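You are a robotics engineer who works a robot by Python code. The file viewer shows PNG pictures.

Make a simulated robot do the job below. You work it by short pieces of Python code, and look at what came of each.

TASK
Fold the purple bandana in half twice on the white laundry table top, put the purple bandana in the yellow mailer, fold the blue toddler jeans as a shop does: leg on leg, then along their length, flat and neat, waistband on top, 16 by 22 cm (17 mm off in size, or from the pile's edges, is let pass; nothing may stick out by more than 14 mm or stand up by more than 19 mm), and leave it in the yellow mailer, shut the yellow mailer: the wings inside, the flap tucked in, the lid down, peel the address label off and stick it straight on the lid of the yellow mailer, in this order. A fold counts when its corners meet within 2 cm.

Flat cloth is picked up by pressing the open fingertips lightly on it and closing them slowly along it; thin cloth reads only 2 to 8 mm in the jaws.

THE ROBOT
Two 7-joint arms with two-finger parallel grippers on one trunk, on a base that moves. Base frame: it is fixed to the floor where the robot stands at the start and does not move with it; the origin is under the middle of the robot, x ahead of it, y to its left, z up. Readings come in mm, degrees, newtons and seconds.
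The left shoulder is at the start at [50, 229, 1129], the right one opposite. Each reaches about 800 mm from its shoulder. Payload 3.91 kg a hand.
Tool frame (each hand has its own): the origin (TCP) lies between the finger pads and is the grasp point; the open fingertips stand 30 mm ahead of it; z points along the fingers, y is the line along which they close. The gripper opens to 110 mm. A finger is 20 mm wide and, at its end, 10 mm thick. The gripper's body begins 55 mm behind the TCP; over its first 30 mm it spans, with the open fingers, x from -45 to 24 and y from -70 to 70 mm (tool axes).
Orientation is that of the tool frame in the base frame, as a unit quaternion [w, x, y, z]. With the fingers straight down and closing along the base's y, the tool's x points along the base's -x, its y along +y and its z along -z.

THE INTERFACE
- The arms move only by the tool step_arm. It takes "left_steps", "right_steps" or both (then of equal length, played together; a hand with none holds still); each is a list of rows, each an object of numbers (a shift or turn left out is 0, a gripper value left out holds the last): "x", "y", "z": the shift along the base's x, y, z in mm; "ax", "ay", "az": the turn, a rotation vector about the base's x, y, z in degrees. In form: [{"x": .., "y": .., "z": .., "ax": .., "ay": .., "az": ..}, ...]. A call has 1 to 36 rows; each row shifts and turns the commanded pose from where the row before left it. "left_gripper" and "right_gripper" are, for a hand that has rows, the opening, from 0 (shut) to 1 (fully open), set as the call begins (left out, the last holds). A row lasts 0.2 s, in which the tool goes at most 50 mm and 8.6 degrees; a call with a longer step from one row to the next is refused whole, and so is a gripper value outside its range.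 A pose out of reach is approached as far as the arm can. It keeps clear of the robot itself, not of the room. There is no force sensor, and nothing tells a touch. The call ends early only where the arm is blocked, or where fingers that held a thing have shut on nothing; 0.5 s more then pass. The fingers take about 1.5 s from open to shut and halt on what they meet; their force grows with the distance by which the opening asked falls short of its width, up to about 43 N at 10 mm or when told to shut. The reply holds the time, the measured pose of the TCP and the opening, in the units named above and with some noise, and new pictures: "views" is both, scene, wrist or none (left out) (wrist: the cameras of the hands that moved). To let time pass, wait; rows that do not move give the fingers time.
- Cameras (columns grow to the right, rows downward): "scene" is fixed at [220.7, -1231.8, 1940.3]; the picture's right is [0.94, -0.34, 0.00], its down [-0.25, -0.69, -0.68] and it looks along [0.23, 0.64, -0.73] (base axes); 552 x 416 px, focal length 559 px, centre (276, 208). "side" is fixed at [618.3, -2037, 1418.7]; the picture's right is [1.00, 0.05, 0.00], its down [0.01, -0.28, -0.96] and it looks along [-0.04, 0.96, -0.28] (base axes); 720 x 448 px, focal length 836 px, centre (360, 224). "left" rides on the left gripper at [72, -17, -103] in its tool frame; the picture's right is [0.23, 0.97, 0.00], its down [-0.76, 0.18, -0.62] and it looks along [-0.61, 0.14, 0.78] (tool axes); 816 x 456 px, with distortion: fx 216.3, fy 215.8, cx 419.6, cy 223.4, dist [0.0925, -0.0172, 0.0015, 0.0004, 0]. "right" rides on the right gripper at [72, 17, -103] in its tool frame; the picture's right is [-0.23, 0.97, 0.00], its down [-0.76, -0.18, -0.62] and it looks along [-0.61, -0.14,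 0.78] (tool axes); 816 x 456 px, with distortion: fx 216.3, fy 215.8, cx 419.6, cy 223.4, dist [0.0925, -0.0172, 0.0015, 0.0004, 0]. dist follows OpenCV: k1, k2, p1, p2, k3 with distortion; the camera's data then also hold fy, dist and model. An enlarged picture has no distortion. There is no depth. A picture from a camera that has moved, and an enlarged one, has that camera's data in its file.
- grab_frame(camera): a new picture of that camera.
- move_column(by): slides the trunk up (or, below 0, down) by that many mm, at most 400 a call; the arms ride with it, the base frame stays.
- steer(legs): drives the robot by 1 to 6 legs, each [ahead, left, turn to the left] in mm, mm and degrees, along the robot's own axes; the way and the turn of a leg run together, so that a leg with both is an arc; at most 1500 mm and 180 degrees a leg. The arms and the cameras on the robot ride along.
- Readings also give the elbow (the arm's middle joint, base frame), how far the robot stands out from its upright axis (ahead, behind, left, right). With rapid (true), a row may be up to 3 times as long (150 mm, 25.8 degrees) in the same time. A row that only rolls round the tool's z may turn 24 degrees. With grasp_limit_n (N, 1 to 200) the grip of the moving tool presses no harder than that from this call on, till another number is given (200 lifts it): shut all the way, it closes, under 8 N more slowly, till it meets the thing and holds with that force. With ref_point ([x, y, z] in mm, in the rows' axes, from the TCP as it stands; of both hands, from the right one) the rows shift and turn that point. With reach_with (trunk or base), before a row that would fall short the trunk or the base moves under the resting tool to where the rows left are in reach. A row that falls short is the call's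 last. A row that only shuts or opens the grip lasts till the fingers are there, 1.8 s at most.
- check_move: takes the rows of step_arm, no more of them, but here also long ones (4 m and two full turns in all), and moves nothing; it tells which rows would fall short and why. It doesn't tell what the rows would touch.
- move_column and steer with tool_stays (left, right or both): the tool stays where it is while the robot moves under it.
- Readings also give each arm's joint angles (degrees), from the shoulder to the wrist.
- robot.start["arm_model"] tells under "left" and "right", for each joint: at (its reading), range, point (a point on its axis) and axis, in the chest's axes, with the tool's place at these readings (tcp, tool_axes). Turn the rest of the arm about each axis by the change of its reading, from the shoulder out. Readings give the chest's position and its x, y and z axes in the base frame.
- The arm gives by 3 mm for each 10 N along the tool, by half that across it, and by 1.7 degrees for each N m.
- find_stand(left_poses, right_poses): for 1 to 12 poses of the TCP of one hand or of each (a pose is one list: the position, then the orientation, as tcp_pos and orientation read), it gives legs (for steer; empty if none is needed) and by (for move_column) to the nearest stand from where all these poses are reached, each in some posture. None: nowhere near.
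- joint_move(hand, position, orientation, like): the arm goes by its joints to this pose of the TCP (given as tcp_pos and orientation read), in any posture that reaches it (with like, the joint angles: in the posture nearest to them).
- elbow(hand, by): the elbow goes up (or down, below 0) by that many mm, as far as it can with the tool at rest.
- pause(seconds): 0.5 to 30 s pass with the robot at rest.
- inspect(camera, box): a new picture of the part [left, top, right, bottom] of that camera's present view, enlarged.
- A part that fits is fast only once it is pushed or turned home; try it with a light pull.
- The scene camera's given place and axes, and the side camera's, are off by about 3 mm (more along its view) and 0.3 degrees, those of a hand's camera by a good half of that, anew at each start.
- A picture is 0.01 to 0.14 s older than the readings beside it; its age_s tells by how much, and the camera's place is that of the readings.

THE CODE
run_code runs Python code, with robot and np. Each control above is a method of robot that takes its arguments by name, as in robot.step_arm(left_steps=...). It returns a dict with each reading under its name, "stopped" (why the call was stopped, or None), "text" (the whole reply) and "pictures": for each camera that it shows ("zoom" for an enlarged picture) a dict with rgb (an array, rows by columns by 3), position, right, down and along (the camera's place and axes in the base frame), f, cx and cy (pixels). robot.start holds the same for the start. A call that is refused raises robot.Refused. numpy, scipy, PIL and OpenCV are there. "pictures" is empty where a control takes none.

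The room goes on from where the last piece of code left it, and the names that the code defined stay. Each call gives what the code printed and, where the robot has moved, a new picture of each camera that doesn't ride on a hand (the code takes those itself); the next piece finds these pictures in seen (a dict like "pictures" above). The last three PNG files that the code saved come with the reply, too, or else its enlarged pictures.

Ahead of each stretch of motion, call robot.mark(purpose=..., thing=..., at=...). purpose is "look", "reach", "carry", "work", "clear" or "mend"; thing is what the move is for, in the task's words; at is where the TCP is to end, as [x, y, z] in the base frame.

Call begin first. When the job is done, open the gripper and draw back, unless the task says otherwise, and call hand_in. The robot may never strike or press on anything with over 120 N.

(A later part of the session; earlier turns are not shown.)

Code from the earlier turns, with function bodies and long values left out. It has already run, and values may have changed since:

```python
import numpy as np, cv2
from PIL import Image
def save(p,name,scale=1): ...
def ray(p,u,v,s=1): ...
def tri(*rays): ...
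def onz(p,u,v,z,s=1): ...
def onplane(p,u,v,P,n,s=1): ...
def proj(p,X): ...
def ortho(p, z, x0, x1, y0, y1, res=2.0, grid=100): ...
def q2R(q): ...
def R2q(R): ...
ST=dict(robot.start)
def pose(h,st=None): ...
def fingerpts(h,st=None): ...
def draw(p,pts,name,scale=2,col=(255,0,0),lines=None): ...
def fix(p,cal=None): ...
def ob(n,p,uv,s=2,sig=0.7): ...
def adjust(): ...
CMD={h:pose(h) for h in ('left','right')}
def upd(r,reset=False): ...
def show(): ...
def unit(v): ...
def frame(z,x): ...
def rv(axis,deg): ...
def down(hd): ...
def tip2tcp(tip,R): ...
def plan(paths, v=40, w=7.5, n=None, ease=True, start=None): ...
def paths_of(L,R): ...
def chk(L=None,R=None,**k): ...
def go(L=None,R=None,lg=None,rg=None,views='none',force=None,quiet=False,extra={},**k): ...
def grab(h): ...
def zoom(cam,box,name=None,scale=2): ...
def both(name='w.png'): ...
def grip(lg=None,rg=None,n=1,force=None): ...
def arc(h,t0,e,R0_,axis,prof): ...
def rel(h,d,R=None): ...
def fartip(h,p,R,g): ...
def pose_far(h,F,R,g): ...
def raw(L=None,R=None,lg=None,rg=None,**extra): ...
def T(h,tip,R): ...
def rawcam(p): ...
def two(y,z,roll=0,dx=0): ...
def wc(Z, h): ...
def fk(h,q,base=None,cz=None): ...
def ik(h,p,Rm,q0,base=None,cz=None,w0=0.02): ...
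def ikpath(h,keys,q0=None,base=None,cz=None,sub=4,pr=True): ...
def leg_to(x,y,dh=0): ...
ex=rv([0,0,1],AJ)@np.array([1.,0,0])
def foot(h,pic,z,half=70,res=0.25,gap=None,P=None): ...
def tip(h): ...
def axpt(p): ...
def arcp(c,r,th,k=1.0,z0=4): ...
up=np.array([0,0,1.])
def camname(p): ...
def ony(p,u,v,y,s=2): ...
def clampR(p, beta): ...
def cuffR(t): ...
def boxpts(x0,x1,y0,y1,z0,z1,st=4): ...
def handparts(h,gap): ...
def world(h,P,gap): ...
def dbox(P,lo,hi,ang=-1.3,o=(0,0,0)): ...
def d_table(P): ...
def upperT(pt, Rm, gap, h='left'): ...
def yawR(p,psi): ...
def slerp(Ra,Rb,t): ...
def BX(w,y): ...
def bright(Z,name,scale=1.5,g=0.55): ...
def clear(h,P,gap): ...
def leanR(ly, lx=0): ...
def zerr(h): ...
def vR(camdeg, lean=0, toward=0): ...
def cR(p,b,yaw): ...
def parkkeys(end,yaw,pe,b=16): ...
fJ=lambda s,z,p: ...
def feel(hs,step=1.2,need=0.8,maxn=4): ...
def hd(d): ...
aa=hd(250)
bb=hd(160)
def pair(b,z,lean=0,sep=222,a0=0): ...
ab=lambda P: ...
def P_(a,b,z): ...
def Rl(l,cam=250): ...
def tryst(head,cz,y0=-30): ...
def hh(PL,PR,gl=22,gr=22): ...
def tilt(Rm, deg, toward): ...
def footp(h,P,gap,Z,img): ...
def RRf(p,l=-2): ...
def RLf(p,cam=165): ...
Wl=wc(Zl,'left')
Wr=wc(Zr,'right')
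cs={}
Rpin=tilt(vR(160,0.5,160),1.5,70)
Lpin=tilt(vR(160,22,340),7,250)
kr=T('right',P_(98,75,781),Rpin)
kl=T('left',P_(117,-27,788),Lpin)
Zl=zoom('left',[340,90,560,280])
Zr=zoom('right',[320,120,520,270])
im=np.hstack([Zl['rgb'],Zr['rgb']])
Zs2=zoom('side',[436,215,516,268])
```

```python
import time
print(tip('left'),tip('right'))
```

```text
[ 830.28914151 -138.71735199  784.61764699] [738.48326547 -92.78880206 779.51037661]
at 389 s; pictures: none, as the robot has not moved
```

```python
a,b=both('w.png')
Z=zoom('scene',[230,100,430,260],'s.png',2)
print(pose('left')[0],pose('right')[0]); print(CMD['left'][1].round(2)); print(CMD['right'][1].round(2))
print({k:v for k,v in ST.items() if k!='text'})
```

```text
e': 389.2, 'left_tcp_pos': [843.3, -144.2, 811.5], 'left_orientation': [-0.179, 0.159, 0.967, 0.091], 'left_finger_gap': 10.2, 'left_joint angles': [68.5, 17.4, -101.8, 109.1, -137.3, 70.3, 85.2], 'left_elbow': [877.9, -482.1, 1045.0], 'right_tcp_pos': [740.0, -90.3, 817.1], 'right_orientation': [0.002, 0.173, 0.985, -0.013], 'right_finger_gap': 27.9, 'right_joint angles': [72.0, 24.0, -91.9, 83.8, -104.8, 78.0, 78.9], 'right_elbow': [907.0, 157.1, 1068.1], 'trunk travel left (down, up)': [-380.0, 123.0], 'robot x, y, heading': [1217.4, -193.1, 177.6], 'stands out': [570.0, 300.0, 360.0, 400.0], 'chest position': [1220.2, -193.2, 1158.9], 'chest axes': [[-0.9992, 0.0411, 0.0004], [-0.0411, -0.9992, -0.0001], [0.0004, -0.0001, 1.0]], 'pictures': {'scene': {'position': array([  220.7, -1231.8,  1940.3]), 'right': array([ 0.942 , -0.3355,  0.    ]), 'down': array([-0.2459, -0.6906, -0.6801]), 'along': array([ 0.2282,  0.6407, -0.7331]), 'f': 559.3, 'cx': 276.0, 'cy': 208.0, 'age_s': 0.101, 'rgb': array([[[ 37,  55,  58],
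        [ 39,  60,  59],
        [ 37,  60,  60],
        ...,
        [161, 151, 140],
        [161, 152, 140],
        [158, 148, 134]],

       [[ 35,  57,  59],
        [ 40,  62,  63],
        [ 40,  61,  62],
        ...,
        [153, 141, 130],
        [147, 138, 125],
        [141, 131, 119]],

       [[ 39,  62,  62],
        [ 40,  61,  63],
        [ 39,  59,  60],
        ...,
        [150, 140, 128],
        [157, 147, 136],
        [156, 146, 135]],

       ...,

       [[ 98,  55,  19],
        [ 98,  56,  20],
        [101,  57,  19],
        ...,
        [146, 100,  66],
        [150, 100,  63],
        [152, 101,  65]],

       [[ 99,  58,  21],
        [ 97,  55,  19],
        [102,  57,  21],
        ...,
        [145, 100,  66],
        [155, 105,  69],
        [149,  99,  64]],

       [[ 94,  55,  17],
        [ 95,  56,  18],
        [106,  63,  25],
        ...,
        [137,  93,  59],
        [144,  97,  61],
        [144,  96,  61]]], shape=(416, 552, 3), dtype=uint8)}, 'right': {'position': array([ 204.3, -341.3, 1173.4]), 'right': array([ 0.2306,  0.9731, -0.0028]), 'down': array([ 0.7606, -0.1785,  0.6241]), 'along': array([ 0.6068, -0.1461, -0.7813]), 'f': 216.3, 'cx': 419.6, 'cy': 223.4, 'fy': 215.8, 'dist': array([ 0.0925, -0.0172,  0.0015,  0.0004,  0.    ]), 'model': 'radial', 'age_s': 0.106, 'rgb': array([[[115,  71,  34],
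        [112,  68,  31],
        [113,  68,  29],
        ...,
        [ 59,  34,  14],
        [ 44,  21,   6],
        [ 39,  20,   4]],

       [[113,  68,  31],
        [110,  65,  27],
        [113,  67,  29],
        ...,
        [ 54,  28,   9],
        [ 42,  17,   3],
        [ 44,  20,   6]],

       [[116,  70,  32],
        [117,  71,  32],
        [118,  72,  36],
        ...,
        [ 47,  23,   6],
        [ 42,  18,   3],
        [ 45,  20,   5]],

       ...,

       [[ 41,  21,  18],
        [ 39,  20,  16],
        [ 41,  23,  18],
        ...,
        [ 82,  79,  67],
        [ 84,  84,  69],
        [ 81,  79,  66]],

       [[ 41,  21,  16],
        [ 41,  22,  17],
        [ 44,  26,  19],
        ...,
        [ 90,  91,  79],
        [ 94,  93,  80],
        [ 93,  92,  79]],

       [[ 40,  22,  18],
        [ 40,  20,  16],
        [ 46,  25,  21],
        ...,
        [ 99, 103,  87],
        [104, 103,  88],
        [101, 101,  87]]], shape=(456, 816, 3), dtype=uint8)}, 'left': {'position': array([ 339.6,  -66.4, 1126.4]), 'right': array([-0.2316,  0.9728,  0.005 ]), 'down': array([0.764 , 0.1787, 0.62  ]), 'along': array([ 0.6022,  0.1474, -0.7846]), 'f': 216.3, 'cx': 419.6, 'cy': 223.4, 'fy': 215.8, 'dist': array([ 0.0925, -0.0172,  0.0015,  0.0004,  0.    ]), 'model': 'radial', 'age_s': 0.09, 'rgb': array([[[120,  72,  31],
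        [118,  69,  30],
        [116,  68,  29],
        ...,
        [102,  87,  76],
        [104,  87,  79],
        [100,  86,  76]],

       [[120,  71,  30],
        [117,  68,  29],
        [118,  69,  31],
        ...,
        [101,  86,  76],
        [100,  86,  77],
        [104,  89,  80]],

       [[118,  72,  31],
        [119,  70,  31],
        [121,  71,  32],
        ...,
        [100,  87,  76],
        [100,  86,  77],
        [105,  90,  83]],

       ...,

       [[ 81,  65,  47],
        [ 68,  53,  37],
        [ 56,  44,  29],
        ...,
        [170, 158, 143],
        [166, 156, 142],
        [167, 155, 142]],

       [[118,  96,  69],
        [108,  87,  62],
        [ 96,  77,  53],
        ...,
        [171, 159, 145],
        [168, 158, 145],
        [169, 157, 143]],

       [[144, 117,  82],
        [137, 111,  78],
        [135, 110,  79],
        ...,
        [170, 159, 144],
        [168, 158, 143],
        [172, 162, 145]]], shape=(456, 816, 3), dtype=uint8)}, 'side': {'position': array([  618.3, -2037. ,  1418.7]), 'right': array([0.9989, 0.0461, 0.    ]), 'down': array([ 0.0131, -0.2832, -0.959 ]), 'along': array([-0.0442,  0.958 , -0.2835]), 'f': 836.0, 'cx': 360.0, 'cy': 224.0, 'age_s': 0.079, 'rgb': array([[[129, 111,  95],
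        [138, 125, 108],
        [139, 126, 108],
        ...,
        [119, 104,  87],
        [123, 110,  92],
        [123, 108,  91]],

       [[150, 136, 117],
        [136, 122, 104],
        [136, 123, 107],
        ...,
        [106,  93,  78],
        [110,  96,  81],
        [111,  97,  81]],

       [[152, 138, 118],
        [139, 124, 107],
        [140, 126, 110],
        ...,
        [118, 104,  88],
        [118, 104,  88],
        [118, 105,  89]],

       ...,

       [[ 52,  27,   8],
        [ 52,  28,   8],
        [ 48,  25,   6],
        ...,
        [173,  99,  51],
        [172,  95,  43],
        [190, 115,  56]],

       [[ 52,  29,  10],
        [ 51,  28,   9],
        [ 47,  25,   6],
        ...,
        [164,  91,  42],
        [170,  96,  45],
        [177, 104,  49]],

       [[ 46,  24,   7],
        [ 47,  22,   6],
        [ 43,  19,   0],
        ...,
        [165,  94,  45],
        [168,  96,  45],
        [175, 103,  49]]], shape=(448, 720, 3), dtype=uint8)}}, 'arm_model': {'left': {'at': [114.2, 5.25, -103.14, 88.38, -64.97, 81.06, -101.48], 'range': [[-66.0, 170.0], [-23.0, 147.0], [-147.0, 147.0], [2.0, 144.0], [-164.0, 164.0], [-115.0, 115.0], [-172.0, 172.0]], 'point': [[50.0, 164.6, 0.0], [50.0, 229.0, 0.0], [134.5, 237.5, 38.0], [335.1, 238.0, 123.1], [372.4, 147.6, 116.1], [413.2, -49.6, 83.6], [412.9, -49.5, 28.6]], 'axis': [[0.0, -1.0, 0.0], [-0.4099, 0.0, 0.9122], [-0.9083, -0.0916, -0.4081], [0.3801, 0.2264, -0.8968], [-0.2002, 0.9667, 0.1592], [0.979, 0.2036, -0.0054], [0.006, -0.0027, 1.0]], 'slides': [False, False, False, False, False, False, False], 'tcp': [412.0, -49.1, -106.4], 'tool_axes': [[-1.0, -0.0047, 0.006], [-0.0047, 1.0, 0.0027], [-0.006, 0.0027, -1.0]]}, 'right': {'at': [44.44, 88.01, -13.4, 130.42, -69.94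, 114.3, -134.11], 'range': [[-66.0, 170.0], [-23.0, 147.0], [-147.0, 147.0], [2.0, 144.0], [-164.0, 164.0], [-115.0, 115.0], [-172.0, 172.0]], 'point': [[50.0, -164.6, 0.0], [50.0, -229.0, 0.0], [52.3, -321.9, -2.3], [74.7, -538.7, 2.6], [147.2, -491.0, 48.2], [277.1, -357.5, 131.6], [277.1, -357.7, 76.6]], 'axis': [[0.0, -1.0, 0.0], [-0.714, 0.0, -0.7001], [0.0243, -0.9994, -0.0248], [-0.5152, -0.0337, 0.8564], [0.6365, 0.6542, 0.4087], [-0.7159, 0.6982, -0.0027], [-0.0003, -0.0042, -1.0]], 'slides': [False, False, False, False, False, False, False], 'tcp': [277.0, -358.3, -58.4], 'tool_axes': [[-1.0, 0.003, 0.0003], [0.003, 1.0, -0.0042], [-0.0003, -0.0042, -1.0]]}}, "left joints allow a turn about the tool's z of": [300.0, -120.0], "right joints allow a turn about the tool's z of": [120.0, -250.0], 'stopped in leg 1': "the robot was blocked (the scanner: something stands in the base's way); the commanded pose is now the measured one", 'cut short': 'leg 3', 'stopped in leg 2': "the robot was blocked (the scanner: something stands in the base's way); the commanded pose is now the measured one"}
at 389 s; pictures: w.png, s.png
```

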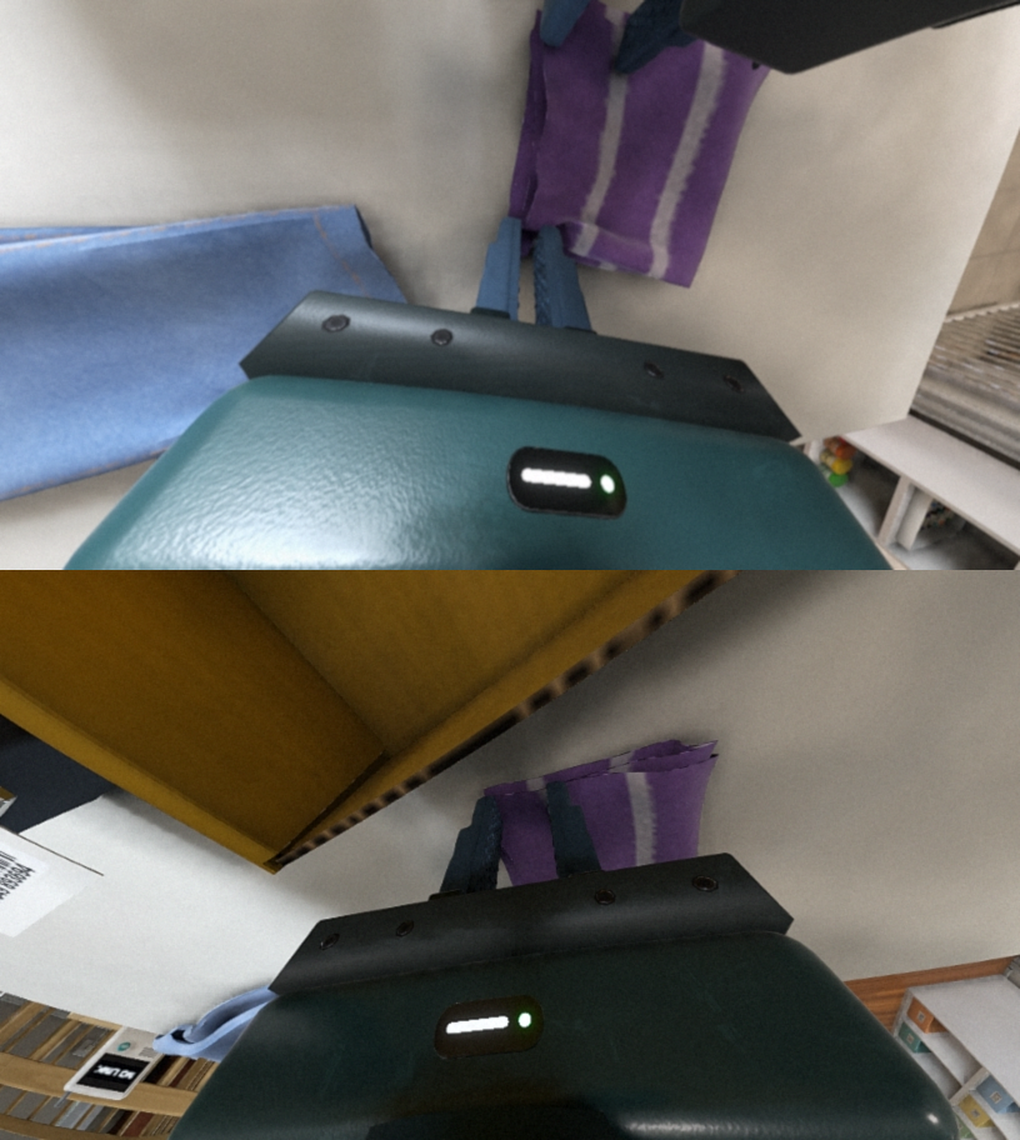

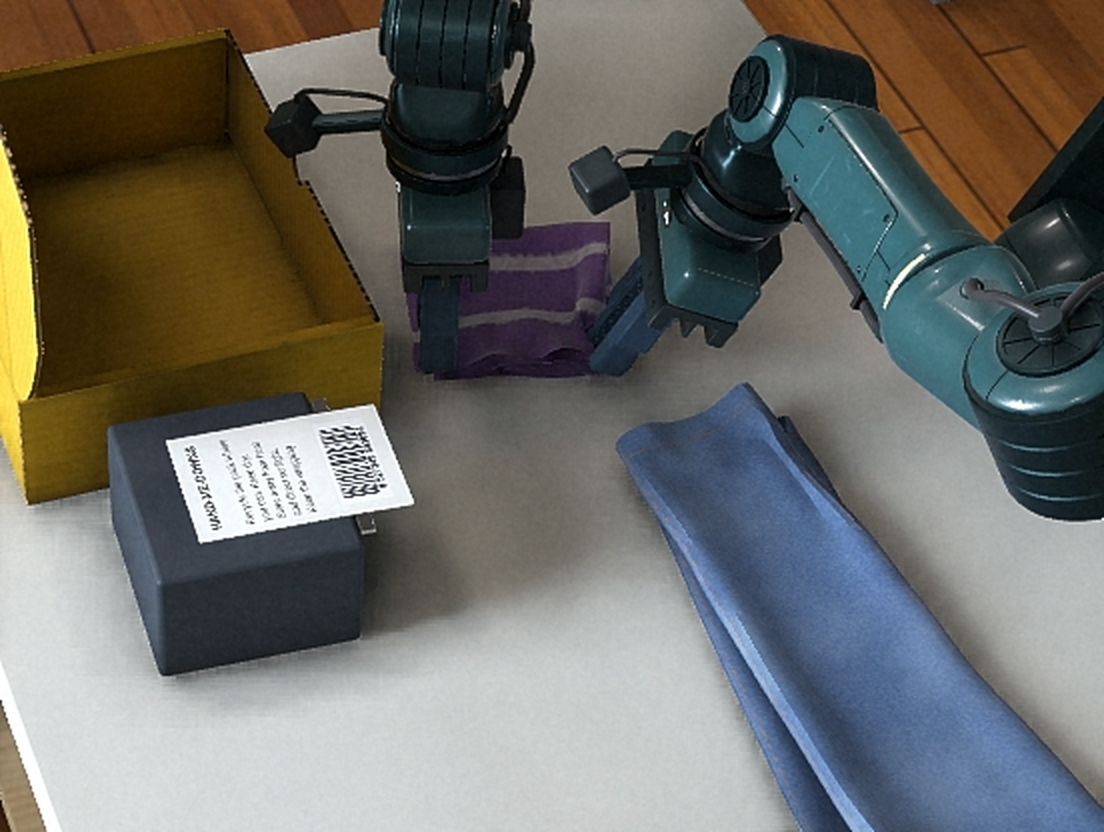

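```python
robot.mark(purpose='clear',thing='purple bandana',at=[860,-190,880])
Lp=CMD['left'][1]
go(L=[rel('left',aa*7+up*1)],lg=24,quiet=True)
kl=[rel('left',aa*2+up*25),rel('left',aa*35-bb*5+up*60)]
kr=[rel('right',up*20),rel('right',up*45-aa*25-bb*10)]
print(hh(kl[-1],kr[-1],24,28))
go(L=kl,R=kr)
a,b=both('w.png')
Z=zoom('scene',[290,120,400,210],'s.png',2)
```

```text
(56, 'cam', 'rail')
left [ 833.8 -185.6  872.3] err [1.1 0.5 0.1] [ 0.   0.3 -0. ] gap 24.1 elb [879.1, -528.0, 1084.0] q [75.3, 26.4, -97.7, 118.6, -129.4, 73.1, 82.0]
right [758.2 -70.7 861.3] err [ 0.8 -0.6 -0.1] [-0.   0.1  0.1] gap 27.9 elb [916.0, 188.0, 1088.9] q [75.3, 30.3, -89.9, 93.7, -102.5, 82.1, 81.6]
t 391.2 base [1217.4, -193.2, 177.6] chest [1219.9, -193.1, 1159.3] out [560.0, 300.0, 410.0, 430.0] stopped None
at 391 s; pictures: scene, side, w.png, s.png
```

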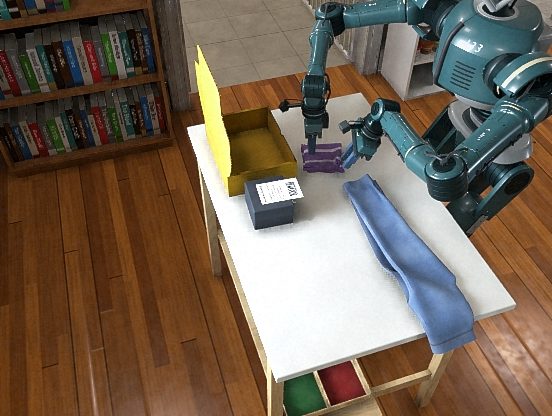

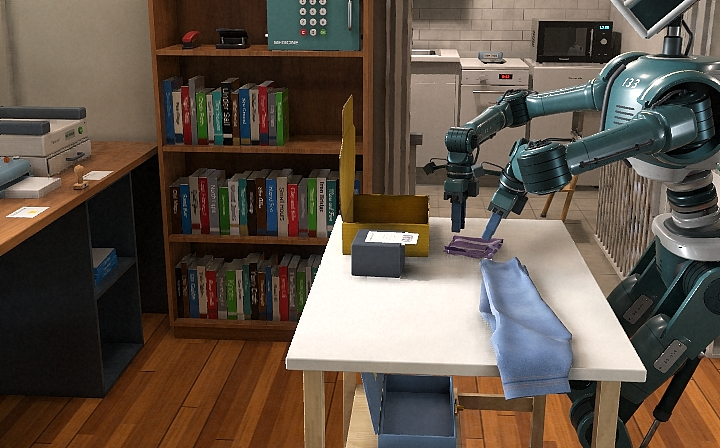

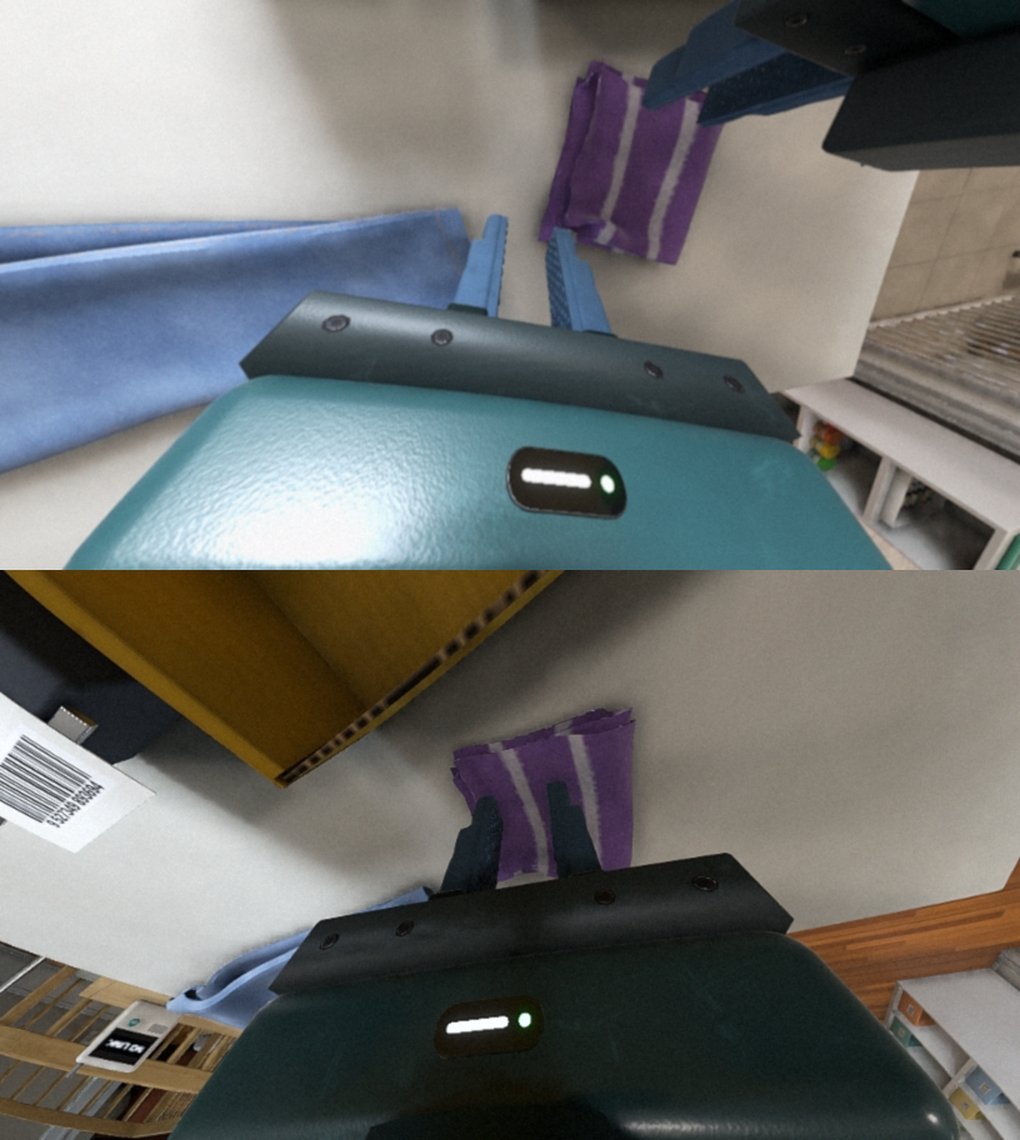

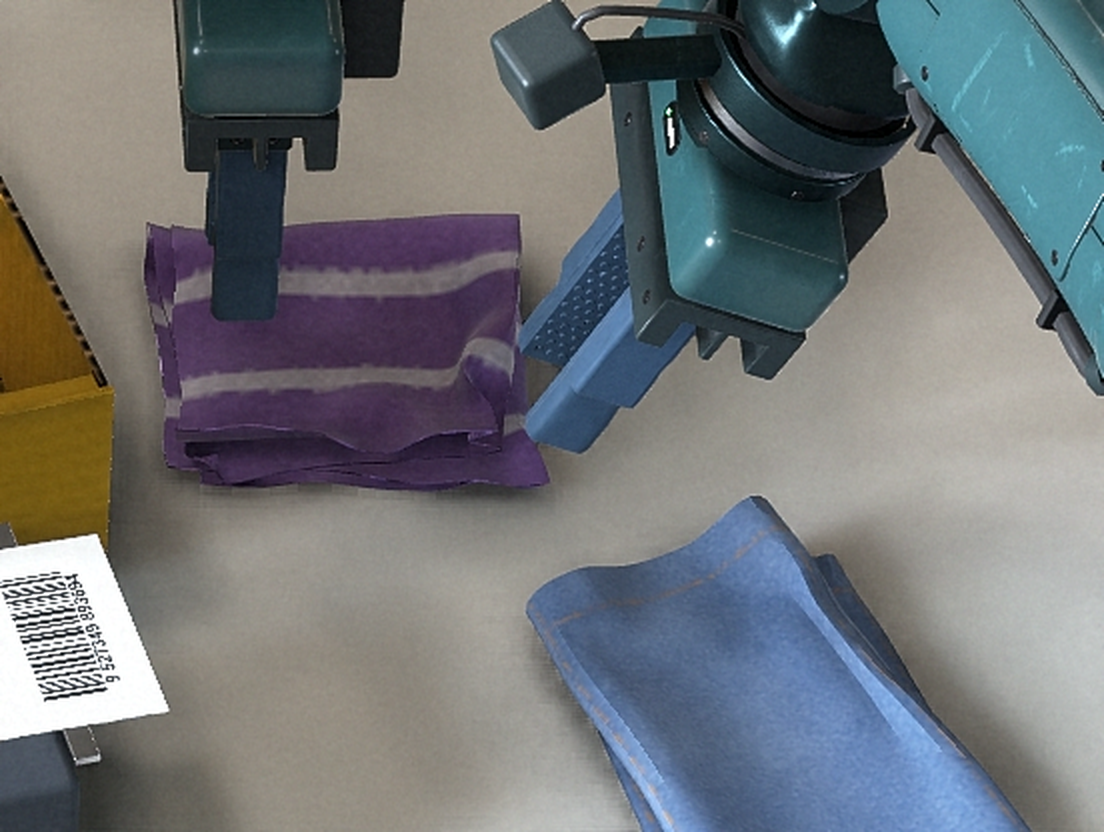

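```python
ZL=zoom('left',[415,35,595,225],'zl.png',1); bright(ZL,'zl.png',1.5,0.6)
ZR=zoom('right',[350,95,520,265],'zr.png',1); bright(ZR,'zr.png',1.5,0.5)
ZS=zoom('side',[435,222,515,268],'zs.png',1); bright(ZS,'zs.png',1.5,0.6)
print(ZL['rgb'].shape,ZR['rgb'].shape,ZS['rgb'].shape)
ZC=Z
```

```text
(453, 816, 3) (453, 816, 3) (448, 720, 3)
at 391 s; pictures: zl.png, zr.png, zs.png
```

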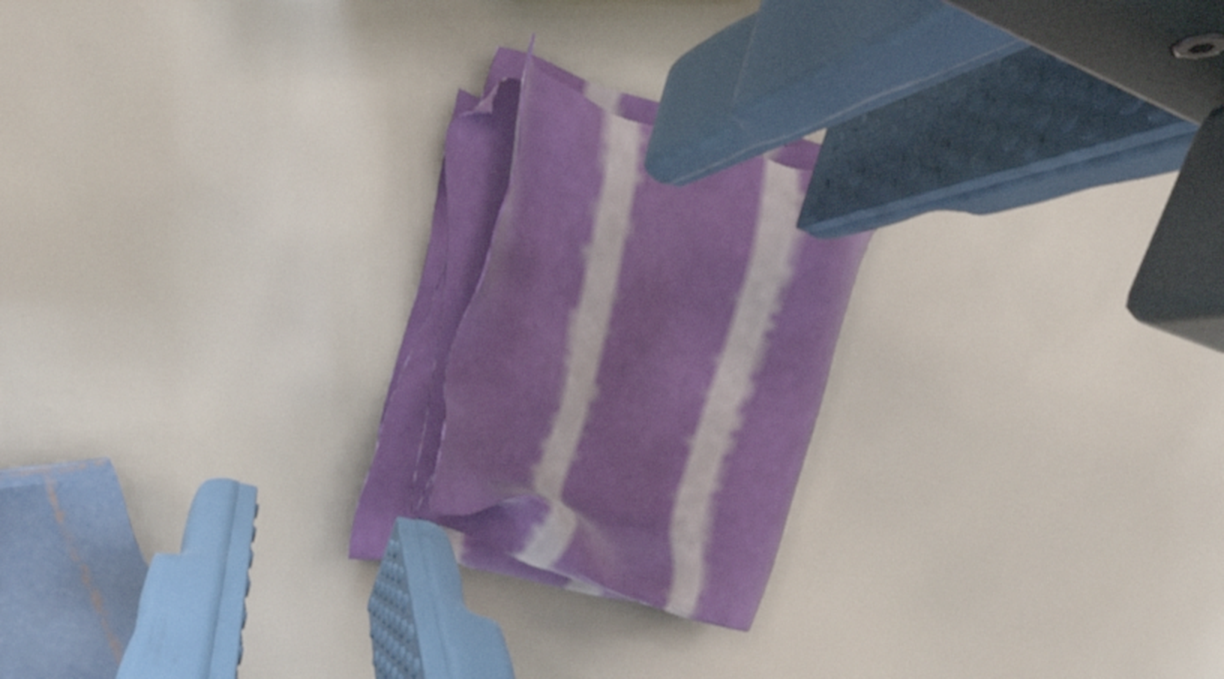

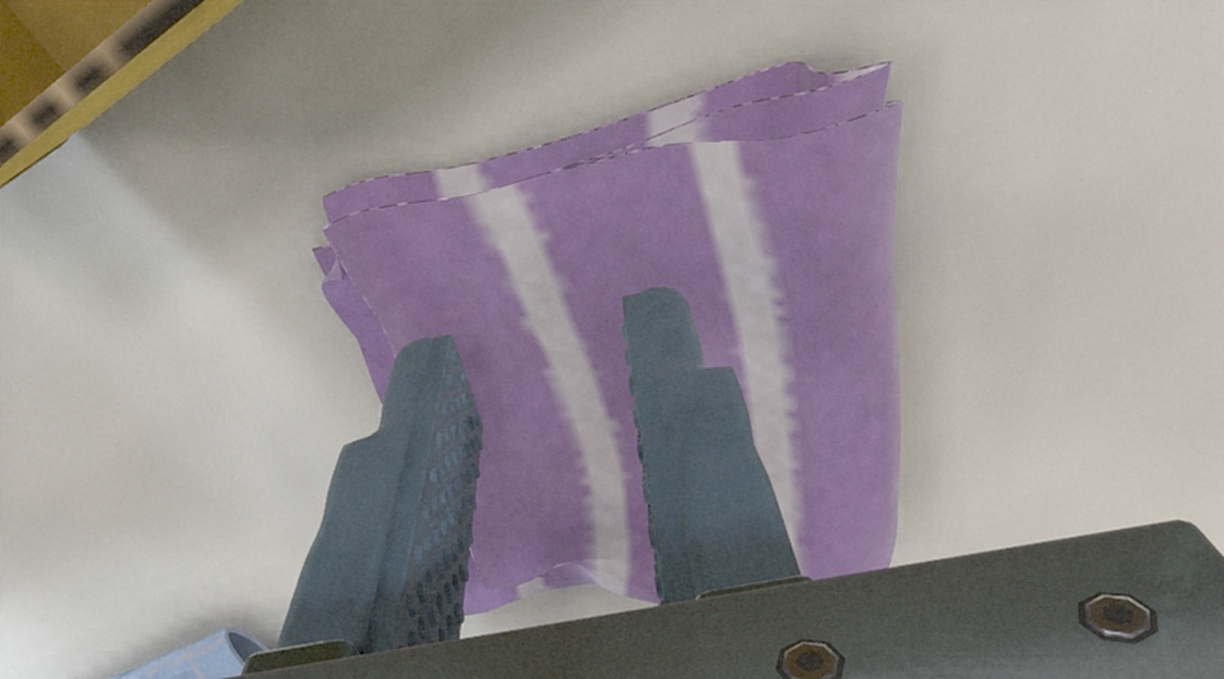

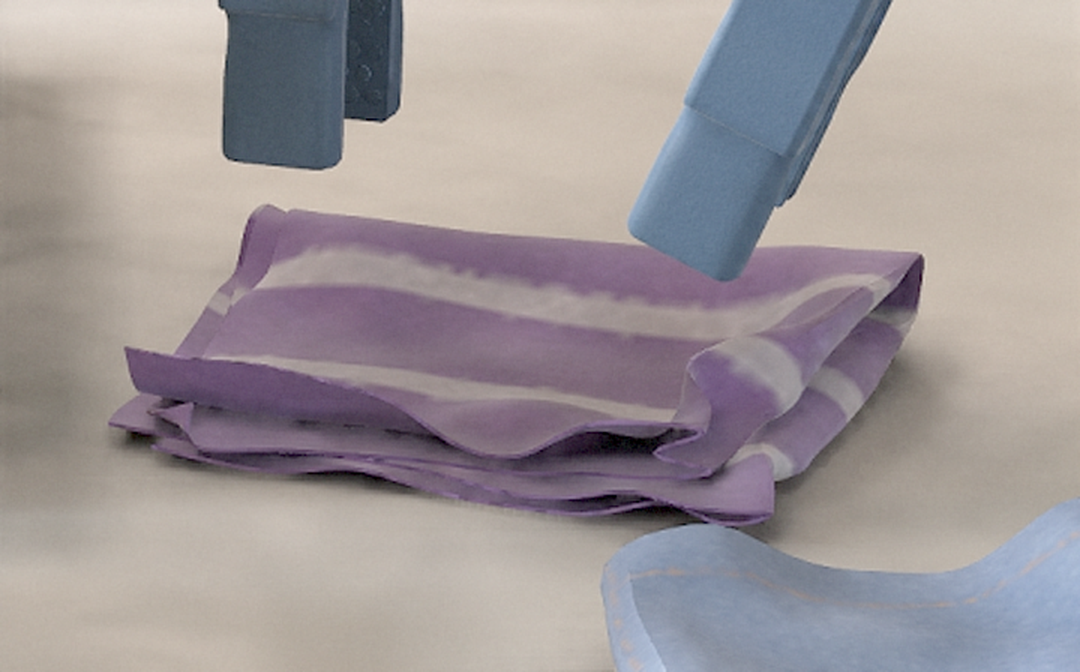

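```python
WL=wc(ZL,'left'); WR=wc(ZR,'right')
pts={'P2':((499,47),(323,195),(108,424),(165,466)),'Q2':((460,89),(313,248),(152,446),(203,485)),'Q1':((533,34),(323,229),(125,347),(177,430)),'P1':((488,113),(322,285),(192,404),(215,457))}
X={}
for k,(l,r_,s,c) in pts.items():
    p1,e1=tri(ray(WL,*l,1.5),ray(WR,*r_,1.5)); 
    p2,e2=tri(ray(ZS,*s,1.5),ray(ZC,*c,2));p3,e3=tri(ray(WL,*l,1.5),ray(WR,*r_,1.5),ray(ZS,*s,1.5))
    print(k,p1,e1,ab(p1),'|',p2,e2,'|',p3,e3); X[k]=(p1,p2,p3)
for i in range(3):
    print({a_+b_:round(float(np.linalg.norm(X[a_][i]-X[b_][i])),1) for a_ in X for b_ in X if a_<b_})
for k,(l,s,c) in {'E-':((350,557),(773,500),(549,484)),'E+':((415,512),(705,470),(500,448))}.items():
    p,e=tri(ray(WL,*l,1.5),ray(ZS,*s,1.5),ray(ZC,*c,2)); print(k,p,e,ab(p), tri(ray(ZS,*s,1.5),ray(ZC,*c,2)))
```

```text
P2 [ 720.5 -106.2  774.6] [0.7, 0.7] (128.6, 86.7, 774.6) | [ 721.6 -108.5  781.1] [0.2, 0.2] | [ 721.2 -105.9  778.6] [1.9, 2.1, 1.8]
Q2 [ 728.1 -116.4  773.4] [0.8, 0.8] (135.6, 76.1, 773.4) | [ 729.2 -121.8  781.7] [0.2, 0.2] | [ 728.7 -116.   777.8] [2.1, 2.2, 2.0]
Q1 [ 723.2 -104.5  789.2] [0.6, 0.6] (126.1, 84.8, 789.2) | [ 724.7 -108.8  796. ] [0.2, 0.2] | [ 723.9 -104.3  792.7] [1.7, 1.9, 1.8]
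P1 [ 734.8 -114.6  783.7] [2.5, 2.5] (131.6, 70.4, 783.7) | [ 735.9 -116.2  787.5] [0.4, 0.4] | [ 735.4 -114.5  786. ] [2.2, 3.2, 1.5]
{'P2Q2': 12.8, 'P2Q1': 14.9, 'Q1Q2': 20.4, 'P1P2': 18.9, 'P1Q2': 12.4, 'P1Q1': 16.3}
{'P2Q2': 15.3, 'P2Q1': 15.2, 'Q1Q2': 19.8, 'P1P2': 17.5, 'P1Q2': 10.5, 'P1Q1': 15.9}
{'P2Q2': 12.6, 'P2Q1': 14.4, 'Q1Q2': 19.5, 'P1P2': 18.2, 'P1Q2': 10.7, 'P1Q1': 16.8}
E- [ 835.4 -160.4  785.4] [1.9, 1.1, 2.0] (140.3, -39.8, 785.4) (array([ 833.7, -163.1,  786.8]), [0.9, 0.9])
E+ [ 826.4 -140.5  784.9] [1.9, 1.4, 0.6] (124.6, -24.5, 784.9) (array([ 825.1, -141.9,  785.6]), [0.3, 0.3])
at 391 s; pictures: none, as the robot has not moved
```

```python
def crop(Z,box,name,s=4,g=0.6):
    im=(255*(np.asarray(Z['rgb'])/255.)**g).astype(np.uint8)[box[1]:box[3],box[0]:box[2]]
    Image.fromarray(im).resize((im.shape[1]*s,im.shape[0]*s),Image.LANCZOS).save(name)
ZL2=zoom('left',[440,35,520,95],'zl.png',1); bright(ZL2,'zl.png',1.5,0.6)
ZR2=zoom('right',[340,125,420,185],'zr.png',1); bright(ZR2,'zr.png',1.5,0.5)
ZC2=zoom('scene',[298,150,348,180],'zs.png',1); bright(ZC2,'zs.png',2,0.6)
print(ZL2['f'],ZL['f'],ZR2['f'],ZC2['f'])
```

```text
1756.0 540.4 1657.9 6175.0
at 391 s; pictures: zl.png, zr.png, zs.png
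```

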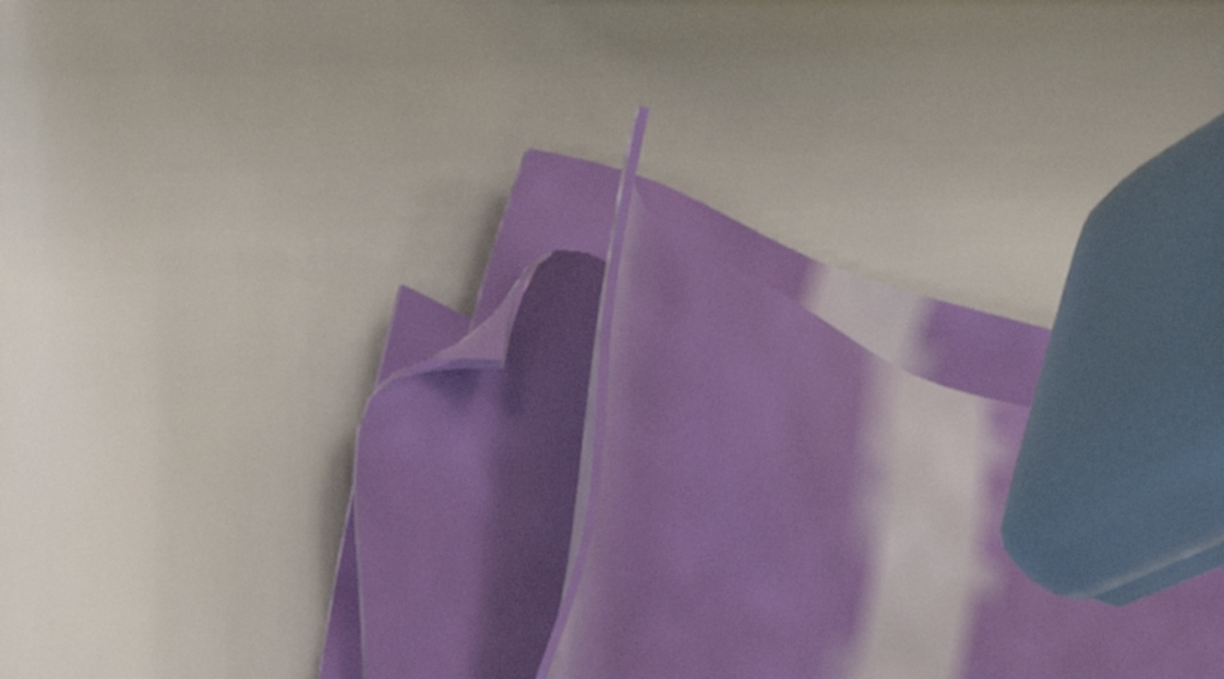

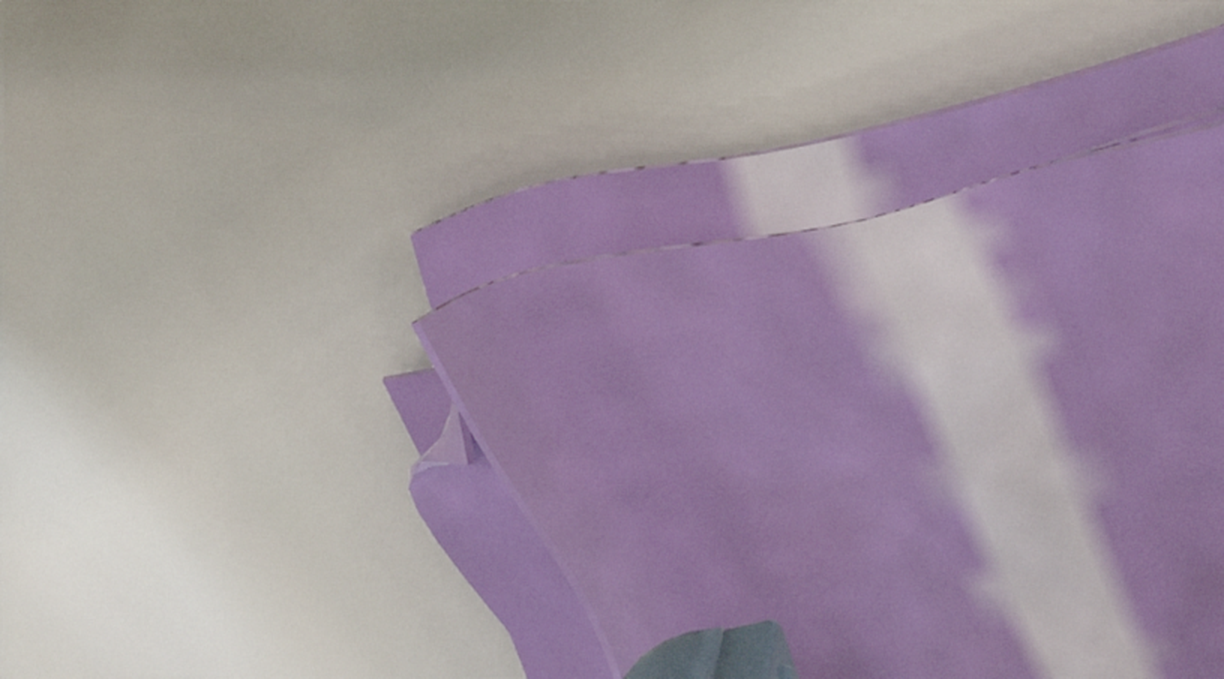

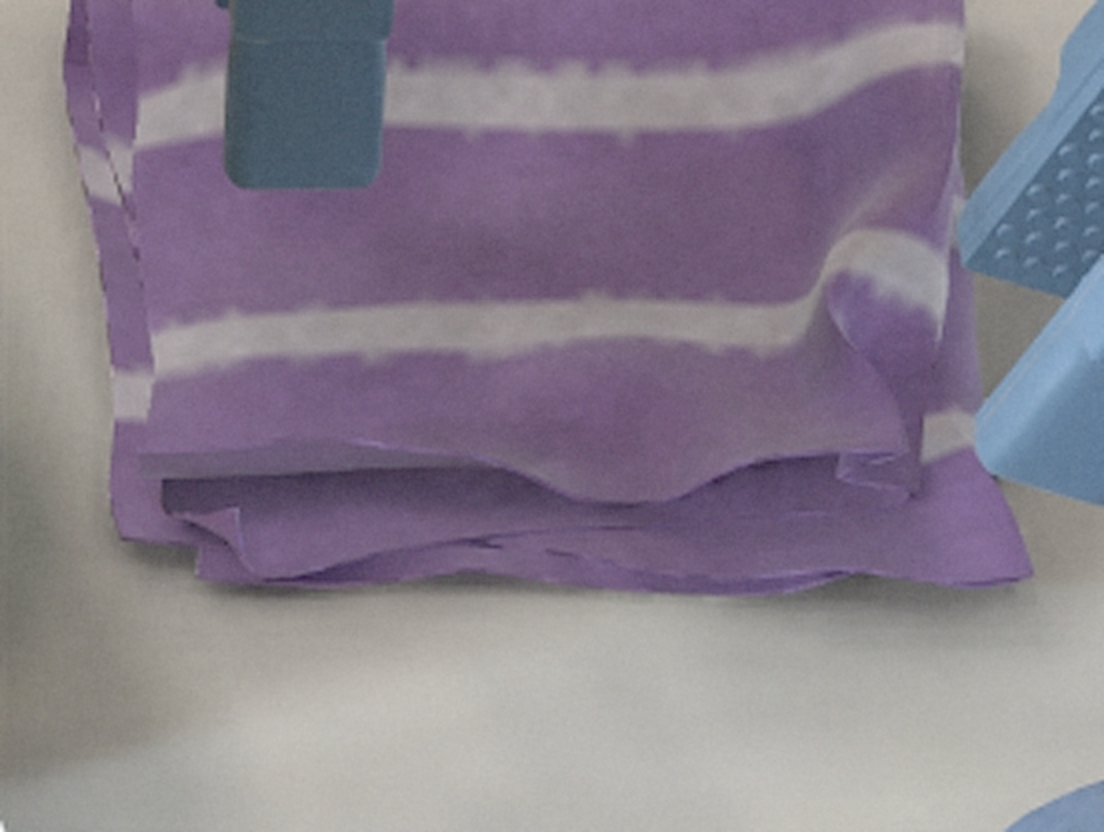

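```python
WL=wc(ZL2,'left'); WR=wc(ZR2,'right')
pts={'P2':((528,150),(412,234),(108,424),(120,538)),'Q2':((402,286),(384,378),(152,446),(196,577)),'Q1':((645,107),(414,322),(125,347),(137,453)),'P1':((505,362),(468,463),(192,404),(240,508))}
X={}
for k,(l,r_,s,c) in pts.items():
    p1,e1=tri(ray(WL,*l,1.5),ray(WR,*r_,1.5)); 
    p2,e2=tri(ray(ZS,*s,1.5),ray(ZC2,*c,2));p3,e3=tri(ray(WL,*l,1.5),ray(WR,*r_,1.5),ray(ZS,*s,1.5),ray(ZC2,*c,2))
    print(k,p1,e1,ab(p1),'|',p2,e2,'|',p3,e3); X[k]=(p1,p2,p3)
for i in range(3):
    print({a_+b_:round(float(np.linalg.norm(X[a_][i]-X[b_][i])),1) for a_ in X for b_ in X if a_<b_})
for k,(s,c) in {'E-':((773,512),(1032,575)),'E+':((708,472),(912,497)),'W1':((657,455),(840,478)),'W2':((700,432),(900,455))}.items():
    p,e=tri(ray(ZS,*s,1.5),ray(ZC2,*c,2)); print(k,p,e,ab(p))
```

```text
P2 [ 720.7 -106.5  775. ] [0.6, 0.6] (128.8, 86.4, 775.0) | [ 721.8 -110.1  781.7] [0.0, 0.0] | [ 721.7 -106.7  778.9] [1.4, 2.5, 1.6, 1.4]
Q2 [ 728.1 -116.6  773.5] [0.7, 0.7] (135.8, 76.0, 773.5) | [ 729.1 -119.9  780.9] [0.1, 0.1] | [ 729.1 -116.5  777.9] [1.6, 2.8, 1.9, 1.3]
Q1 [ 723.2 -104.3  789.4] [0.7, 0.7] (125.9, 84.9, 789.4) | [ 724.3 -108.8  795.7] [0.2, 0.2] | [ 724.3 -104.7  792.6] [1.0, 2.5, 1.8, 1.6]
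P1 [ 735.3 -112.   781. ] [1.0, 1.0] (129.0, 70.8, 781.0) | [ 736.4 -116.1  787.8] [0.2, 0.2] | [ 736.4 -112.3  784.7] [1.1, 2.9, 1.7, 1.9]
{'P2Q2': 12.6, 'P2Q1': 14.8, 'Q1Q2': 20.7, 'P1P2': 16.7, 'P1Q2': 11.4, 'P1Q1': 16.6}
{'P2Q2': 12.2, 'P2Q1': 14.3, 'Q1Q2': 19.1, 'P1P2': 16.9, 'P1Q2': 10.7, 'P1Q1': 16.2}
{'P2Q2': 12.3, 'P2Q1': 14.1, 'Q1Q2': 19.5, 'P1P2': 16.8, 'P1Q2': 10.8, 'P1Q1': 16.3}
E- [ 834.8 -160.6  784.1] [0.2, 0.2] (140.6, -39.3, 784.1)
E+ [ 825.3 -141.9  785.1] [0.2, 0.2] (126.3, -24.0, 785.1)
W1 [ 816.9 -136.3  786.2] [0.1, 0.1] (123.9, -14.1, 786.2)
W2 [ 823.7 -140.1  791.8] [0.2, 0.2] (125.2, -21.8, 791.8)
at 391 s; pictures: none, as the robot has not moved
```

```python
def edge_y(x): return 212+(x-443)*(195-212)/(1058-443)
print(edge_y(820))
A1=78.0
# end: point (a=118.5,b=80) lies on the table's edge at x=880
def Pn(a,b,C,A,z=0): return np.r_[(C+hd(A)*a+hd(A-90)*b)[:2],z]
Eh=np.array([885,edge_y(885),0.]); C1=Eh-hd(A1)*118.5-hd(A1-90)*80
g0=P_(75,30,777.6); g1=Pn(75,30,C1,A1,777.6); print(g0,g1)
keys=[]
for s in np.linspace(0,1,9)[1:]:
    p=g0+(g1-g0)*s+ex*12*np.sin(np.pi*s); keys.append(T('right',p,vR(160+(A1-250)*s)))
k0=[T('right',g0+up*18,vR(160)),T('right',g0+up*1.8,vR(160))]
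q,w=ikpath('right',k0+keys)
print([hh(CMD['left'],k,24,40) for k in k0+keys[:4]])
# clamp and box poses
def fR(head,p,cam):  # fingers toward heading, pitched down by p; camera to the left(+1)/right(-1) of that heading
    z=np.cos(np.radians(p))*hd(head)-np.sin(np.radians(p))*up
    return frame(z,hd(head+90*cam))
cl=Pn(108,20,C1,A1,778)
ks=[T('right',cl+up*60,fR(A1+180,60,1)),T('right',cl,fR(A1+180,30,1)),T('right',cl+up*200,fR(A1+180,45,1)),T('right',np.array([680,110,1000.]),fR(215,50,1)),T('right',np.array([535,57,900.]),fR(178,45,1)),T('right',np.array([625,55,810.]),fR(178,70,1))]
q,w=ikpath('right',ks,q)
for k in ks[-2:]: print(clear('right',k,8))
```

```text
201.57886178861787
[792.15771063 -75.21634226 777.6       ] [827.04846141 167.62827773 777.6       ]
right [794. -74. 833.] q [  77.   31.  -99.  100. -104.   77.   89.] err 0.0 0.0 elb [ 915.  192. 1095.]
right [794. -74. 817.] q [  76.   31. -100.   99. -105.   75.   89.] err 0.0 0.0 elb [ 915.  189. 1088.]
right [803. -43. 815.] q [  74.   36.  -98.  103. -107.   76.  108.] err 0.0 0.0 elb [ 934.  216. 1084.]
right [811. -13. 815.] q [  71.   42.  -96.  106. -109.   77.  127.] err 0.0 0.0 elb [ 955.  240. 1080.]
right [818.  17. 815.] q [  67.   48.  -90.  108. -110.   79.  145.] err 0.0 0.0 elb [ 980.  262. 1071.]
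right [823.  48. 815.] q [  58.   52.  -79.  109. -113.   82.  160.] err 0.0 0.0 elb [1011.  278. 1052.]
right [827.  78. 815.] q [  31.   48.  -44.  109. -125.   97.  169.] err 0.0 0.0 elb [1062.  264.  980.]
right [828. 108. 815.] q [  14.   31.  -14.  109. -144.  112.  169.] err 1.1 0.6 elb [1099.  197.  904.]
right [829. 139. 815.] q [   8.   18.    4.  109. -160.  112.  169.] err 11.2 6.0 elb [1120.  139.  871.]
right [829. 169. 815.] q [   9.   12.   19.  107. -161.  112.  169.] err 17.5 13.5 elb [1116.  113.  864.]
[(32, 'rail', 'wrist'), (32, 'rail', 'wrist'), (56, 'rail', 'wrist'), (89, 'rail', 'wrist'), (119, 'rail', 'wrist'), (138, 'rail', 'wrist')]
right [829. 218. 872.] q [  12.   28.   27.   92. -123.  112.  169.] err 27.7 14.5 elb [1112.  194.  899.]
right [831. 229. 801.] q [ 10.  42.   9.  64. -83.  99. 169.] err 0.0 0.0 elb [1128.  249.  937.]
right [ 830.  224. 1007.] q [ 130.   80. -144.   84.  -30.   78.  169.] err 14.7 9.0 elb [1131.  344. 1187.]
right [ 697.  123. 1031.] q [ 111.   69. -112.  103.  101.  -46.   83.] err 0.0 0.0 elb [1066.  325. 1197.]
right [558.  58. 929.] q [ 73.  38. -81.  79.  43. -54. 143.] err 0.0 0.0 elb [ 938.  224. 1089.]
right [637.  56. 846.] q [ 60.  36. -68.  80.  53. -74. 130.] err 0.0 0.0 elb [ 955.  216. 1037.]
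{'wall-y': (148, 'cam'), 'wall+y': (66, 'f-'), 'front': (75, 'rail'), 'lid': (33, 'f+'), 'disp': (179, 'cam')}
{'wall-y': (103, 'cam'), 'wall+y': (37, 'back'), 'front': (15, 'f-'), 'lid': (109, 'rail'), 'disp': (142, 'cam')}
at 391 s; pictures: none, as the robot has not moved
```

```python
keys=[]
for s in np.linspace(0,1,9)[1:]:
    p=g0+(g1-g0)*s+ex*12*np.sin(np.pi*s); keys.append(T('right',p,vR(160+(A1+110)*s)))
q,w=ikpath('right',k0+keys)
q,w=ikpath('right',ks,q)
LW=T('left',np.array([880,-560,930.]),cR(70,22,6))
ql,w=ikpath('left',[LW,T('left',np.array([875,-790,860.]),cR(40,28,6)),T('left',np.array([865,-740,795.]),cR(35,28,6))])
r=chk(L=[LW],R=[k0[0]])
```

```text
right [794. -74. 833.] q [  77.   31.  -99.  100. -104.   77.   89.] err 0.0 0.0 elb [ 915.  192. 1095.]
right [794. -74. 817.] q [  76.   31. -100.   99. -105.   75.   89.] err 0.0 0.0 elb [ 915.  189. 1088.]
right [803. -43. 815.] q [  76.   36. -100.  103. -106.   75.   64.] err 0.0 0.0 elb [ 931.  215. 1090.]
right [811. -13. 815.] q [  75.   42. -100.  106. -107.   74.   38.] err 0.0 0.0 elb [ 950.  239. 1091.]
right [818.  17. 815.] q [  73.   47.  -98.  108. -108.   74.   11.] err 0.0 0.0 elb [ 971.  261. 1092.]
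right [823.  48. 815.] q [  72.   52.  -97.  109. -108.   74.  -16.] err 0.0 0.0 elb [ 993.  279. 1094.]
right [827.  78. 815.] q [  71.   57.  -95.  109. -108.   74.  -45.] err 0.0 0.0 elb [1014.  295. 1096.]
right [828. 108. 815.] q [  69.   61.  -93.  109. -107.   73.  -73.] err 0.0 0.0 elb [1034.  307. 1099.]
right [829. 139. 815.] q [  68.   65.  -92.  107. -106.   72. -102.] err 0.0 0.0 elb [1051.  316. 1102.]
right [829. 169. 815.] q [  67.   68.  -91.  105. -104.   71. -131.] err 0.0 0.0 elb [1066.  323. 1107.]
right [829. 218. 872.] q [  52.   81.  -70.   94.  -66.   64. -169.] err 0.0 0.0 elb [1134.  343. 1125.]
right [831. 229. 801.] q [   4.   39.   15.   78.  -90.   97. -169.] err 23.8 14.8 elb [1149.  239.  925.]
right [ 830.  224. 1007.] q [  13.   68.    5.   92.  -67.   96. -160.] err 0.0 0.0 elb [1144.  327. 1052.]
right [ 697.  123. 1031.] q [  47.   58.  -29.  103. -102.   75.  -97.] err 0.0 0.0 elb [1050.  301. 1054.]
right [558.  58. 929.] q [  64.   36.  -65.   79. -143.   59.  -45.] err 0.0 0.0 elb [ 946.  214. 1050.]
right [637.  56. 846.] q [  72.   39.  -86.   80. -117.   66.  -45.] err 0.0 0.0 elb [ 943.  225. 1080.]
left [ 895. -567.  955.] q [ 77. 114. -89. 134. -86.  50.  27.] err 0.0 0.0 elb [1250. -716. 1184.]
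left [ 894. -808.  876.] q [  65.   93. -113.   54.    1.   77.  -56.] err 0.0 0.0 elb [1146. -730. 1151.]
left [ 884. -759.  809.] q [ 36.  85. -95.  54.  14.  73. -64.] err 0.0 0.0 elb [1119. -725. 1119.]
12 rows: every row is in reach
at 391 s; pictures: scene, side
```

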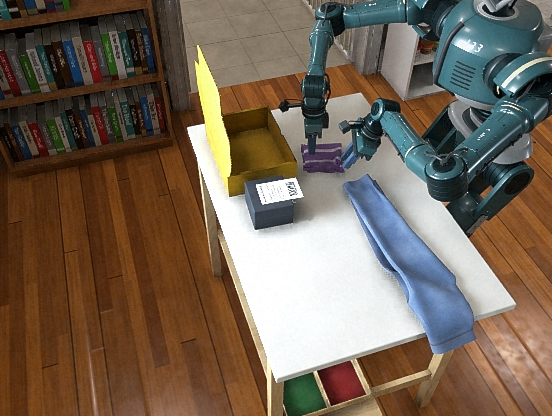

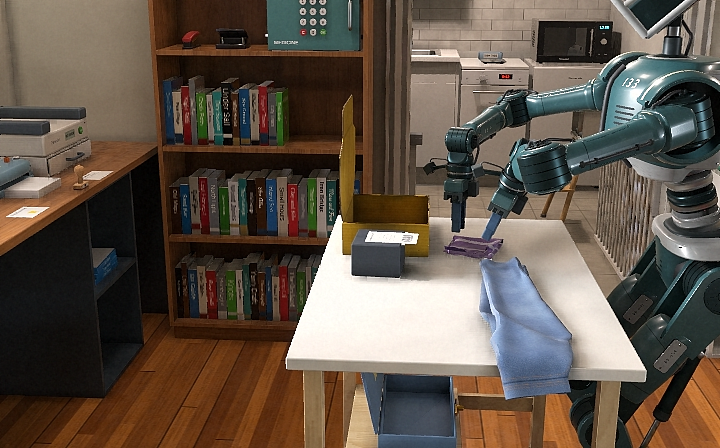

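```python
LW2=T('left',np.array([880,-745,900.]),cR(52,26,6))
kl=[T('left',np.array([860,-400,920.]),slerp(CMD['left'][1],cR(70,22,6),0.6)),LW,LW2]
kr=[T('right',g0+up*30+np.array([-8,1,0]),vR(160)),T('right',g0+up*14,vR(160)),T('right',g0+up*2.0,vR(160))]
r=chk(L=kl,R=kr)
if 'every row' in r['text']:
    robot.mark(purpose='reach',thing='purple bandana',at=kr[-1][0].round().tolist())
    go(L=kl,R=kr,lg=56,rg=40)
    print(zerr('right'))
    a,b=both('w.png')
```

```text
17 rows: every row is in reach
left [ 898.3 -758.2  920.5] err [ 0.4  0.8 -0. ] [-0.2 -0.1 -0.2] gap 56.1 elb [1242.1, -719.1, 1141.8] q [96.2, 111.3, -112.4, 83.9, -43.2, 65.4, -28.8]
right [794.3 -73.6 817. ] err [ 0.6 -0.1 -0.2] [-0.1  0.1  0.1] gap 39.8 elb [925.0, 190.8, 1067.9] q [70.7, 30.9, -93.5, 98.5, -108.7, 79.4, 87.4]
t 395.1 base [1217.4, -193.2, 177.6] chest [1219.9, -193.1, 1160.2] out [520.0, 300.0, 730.0, 430.0] stopped None
-0.20000000000004547
at 395 s; pictures: scene, side, w.png
```

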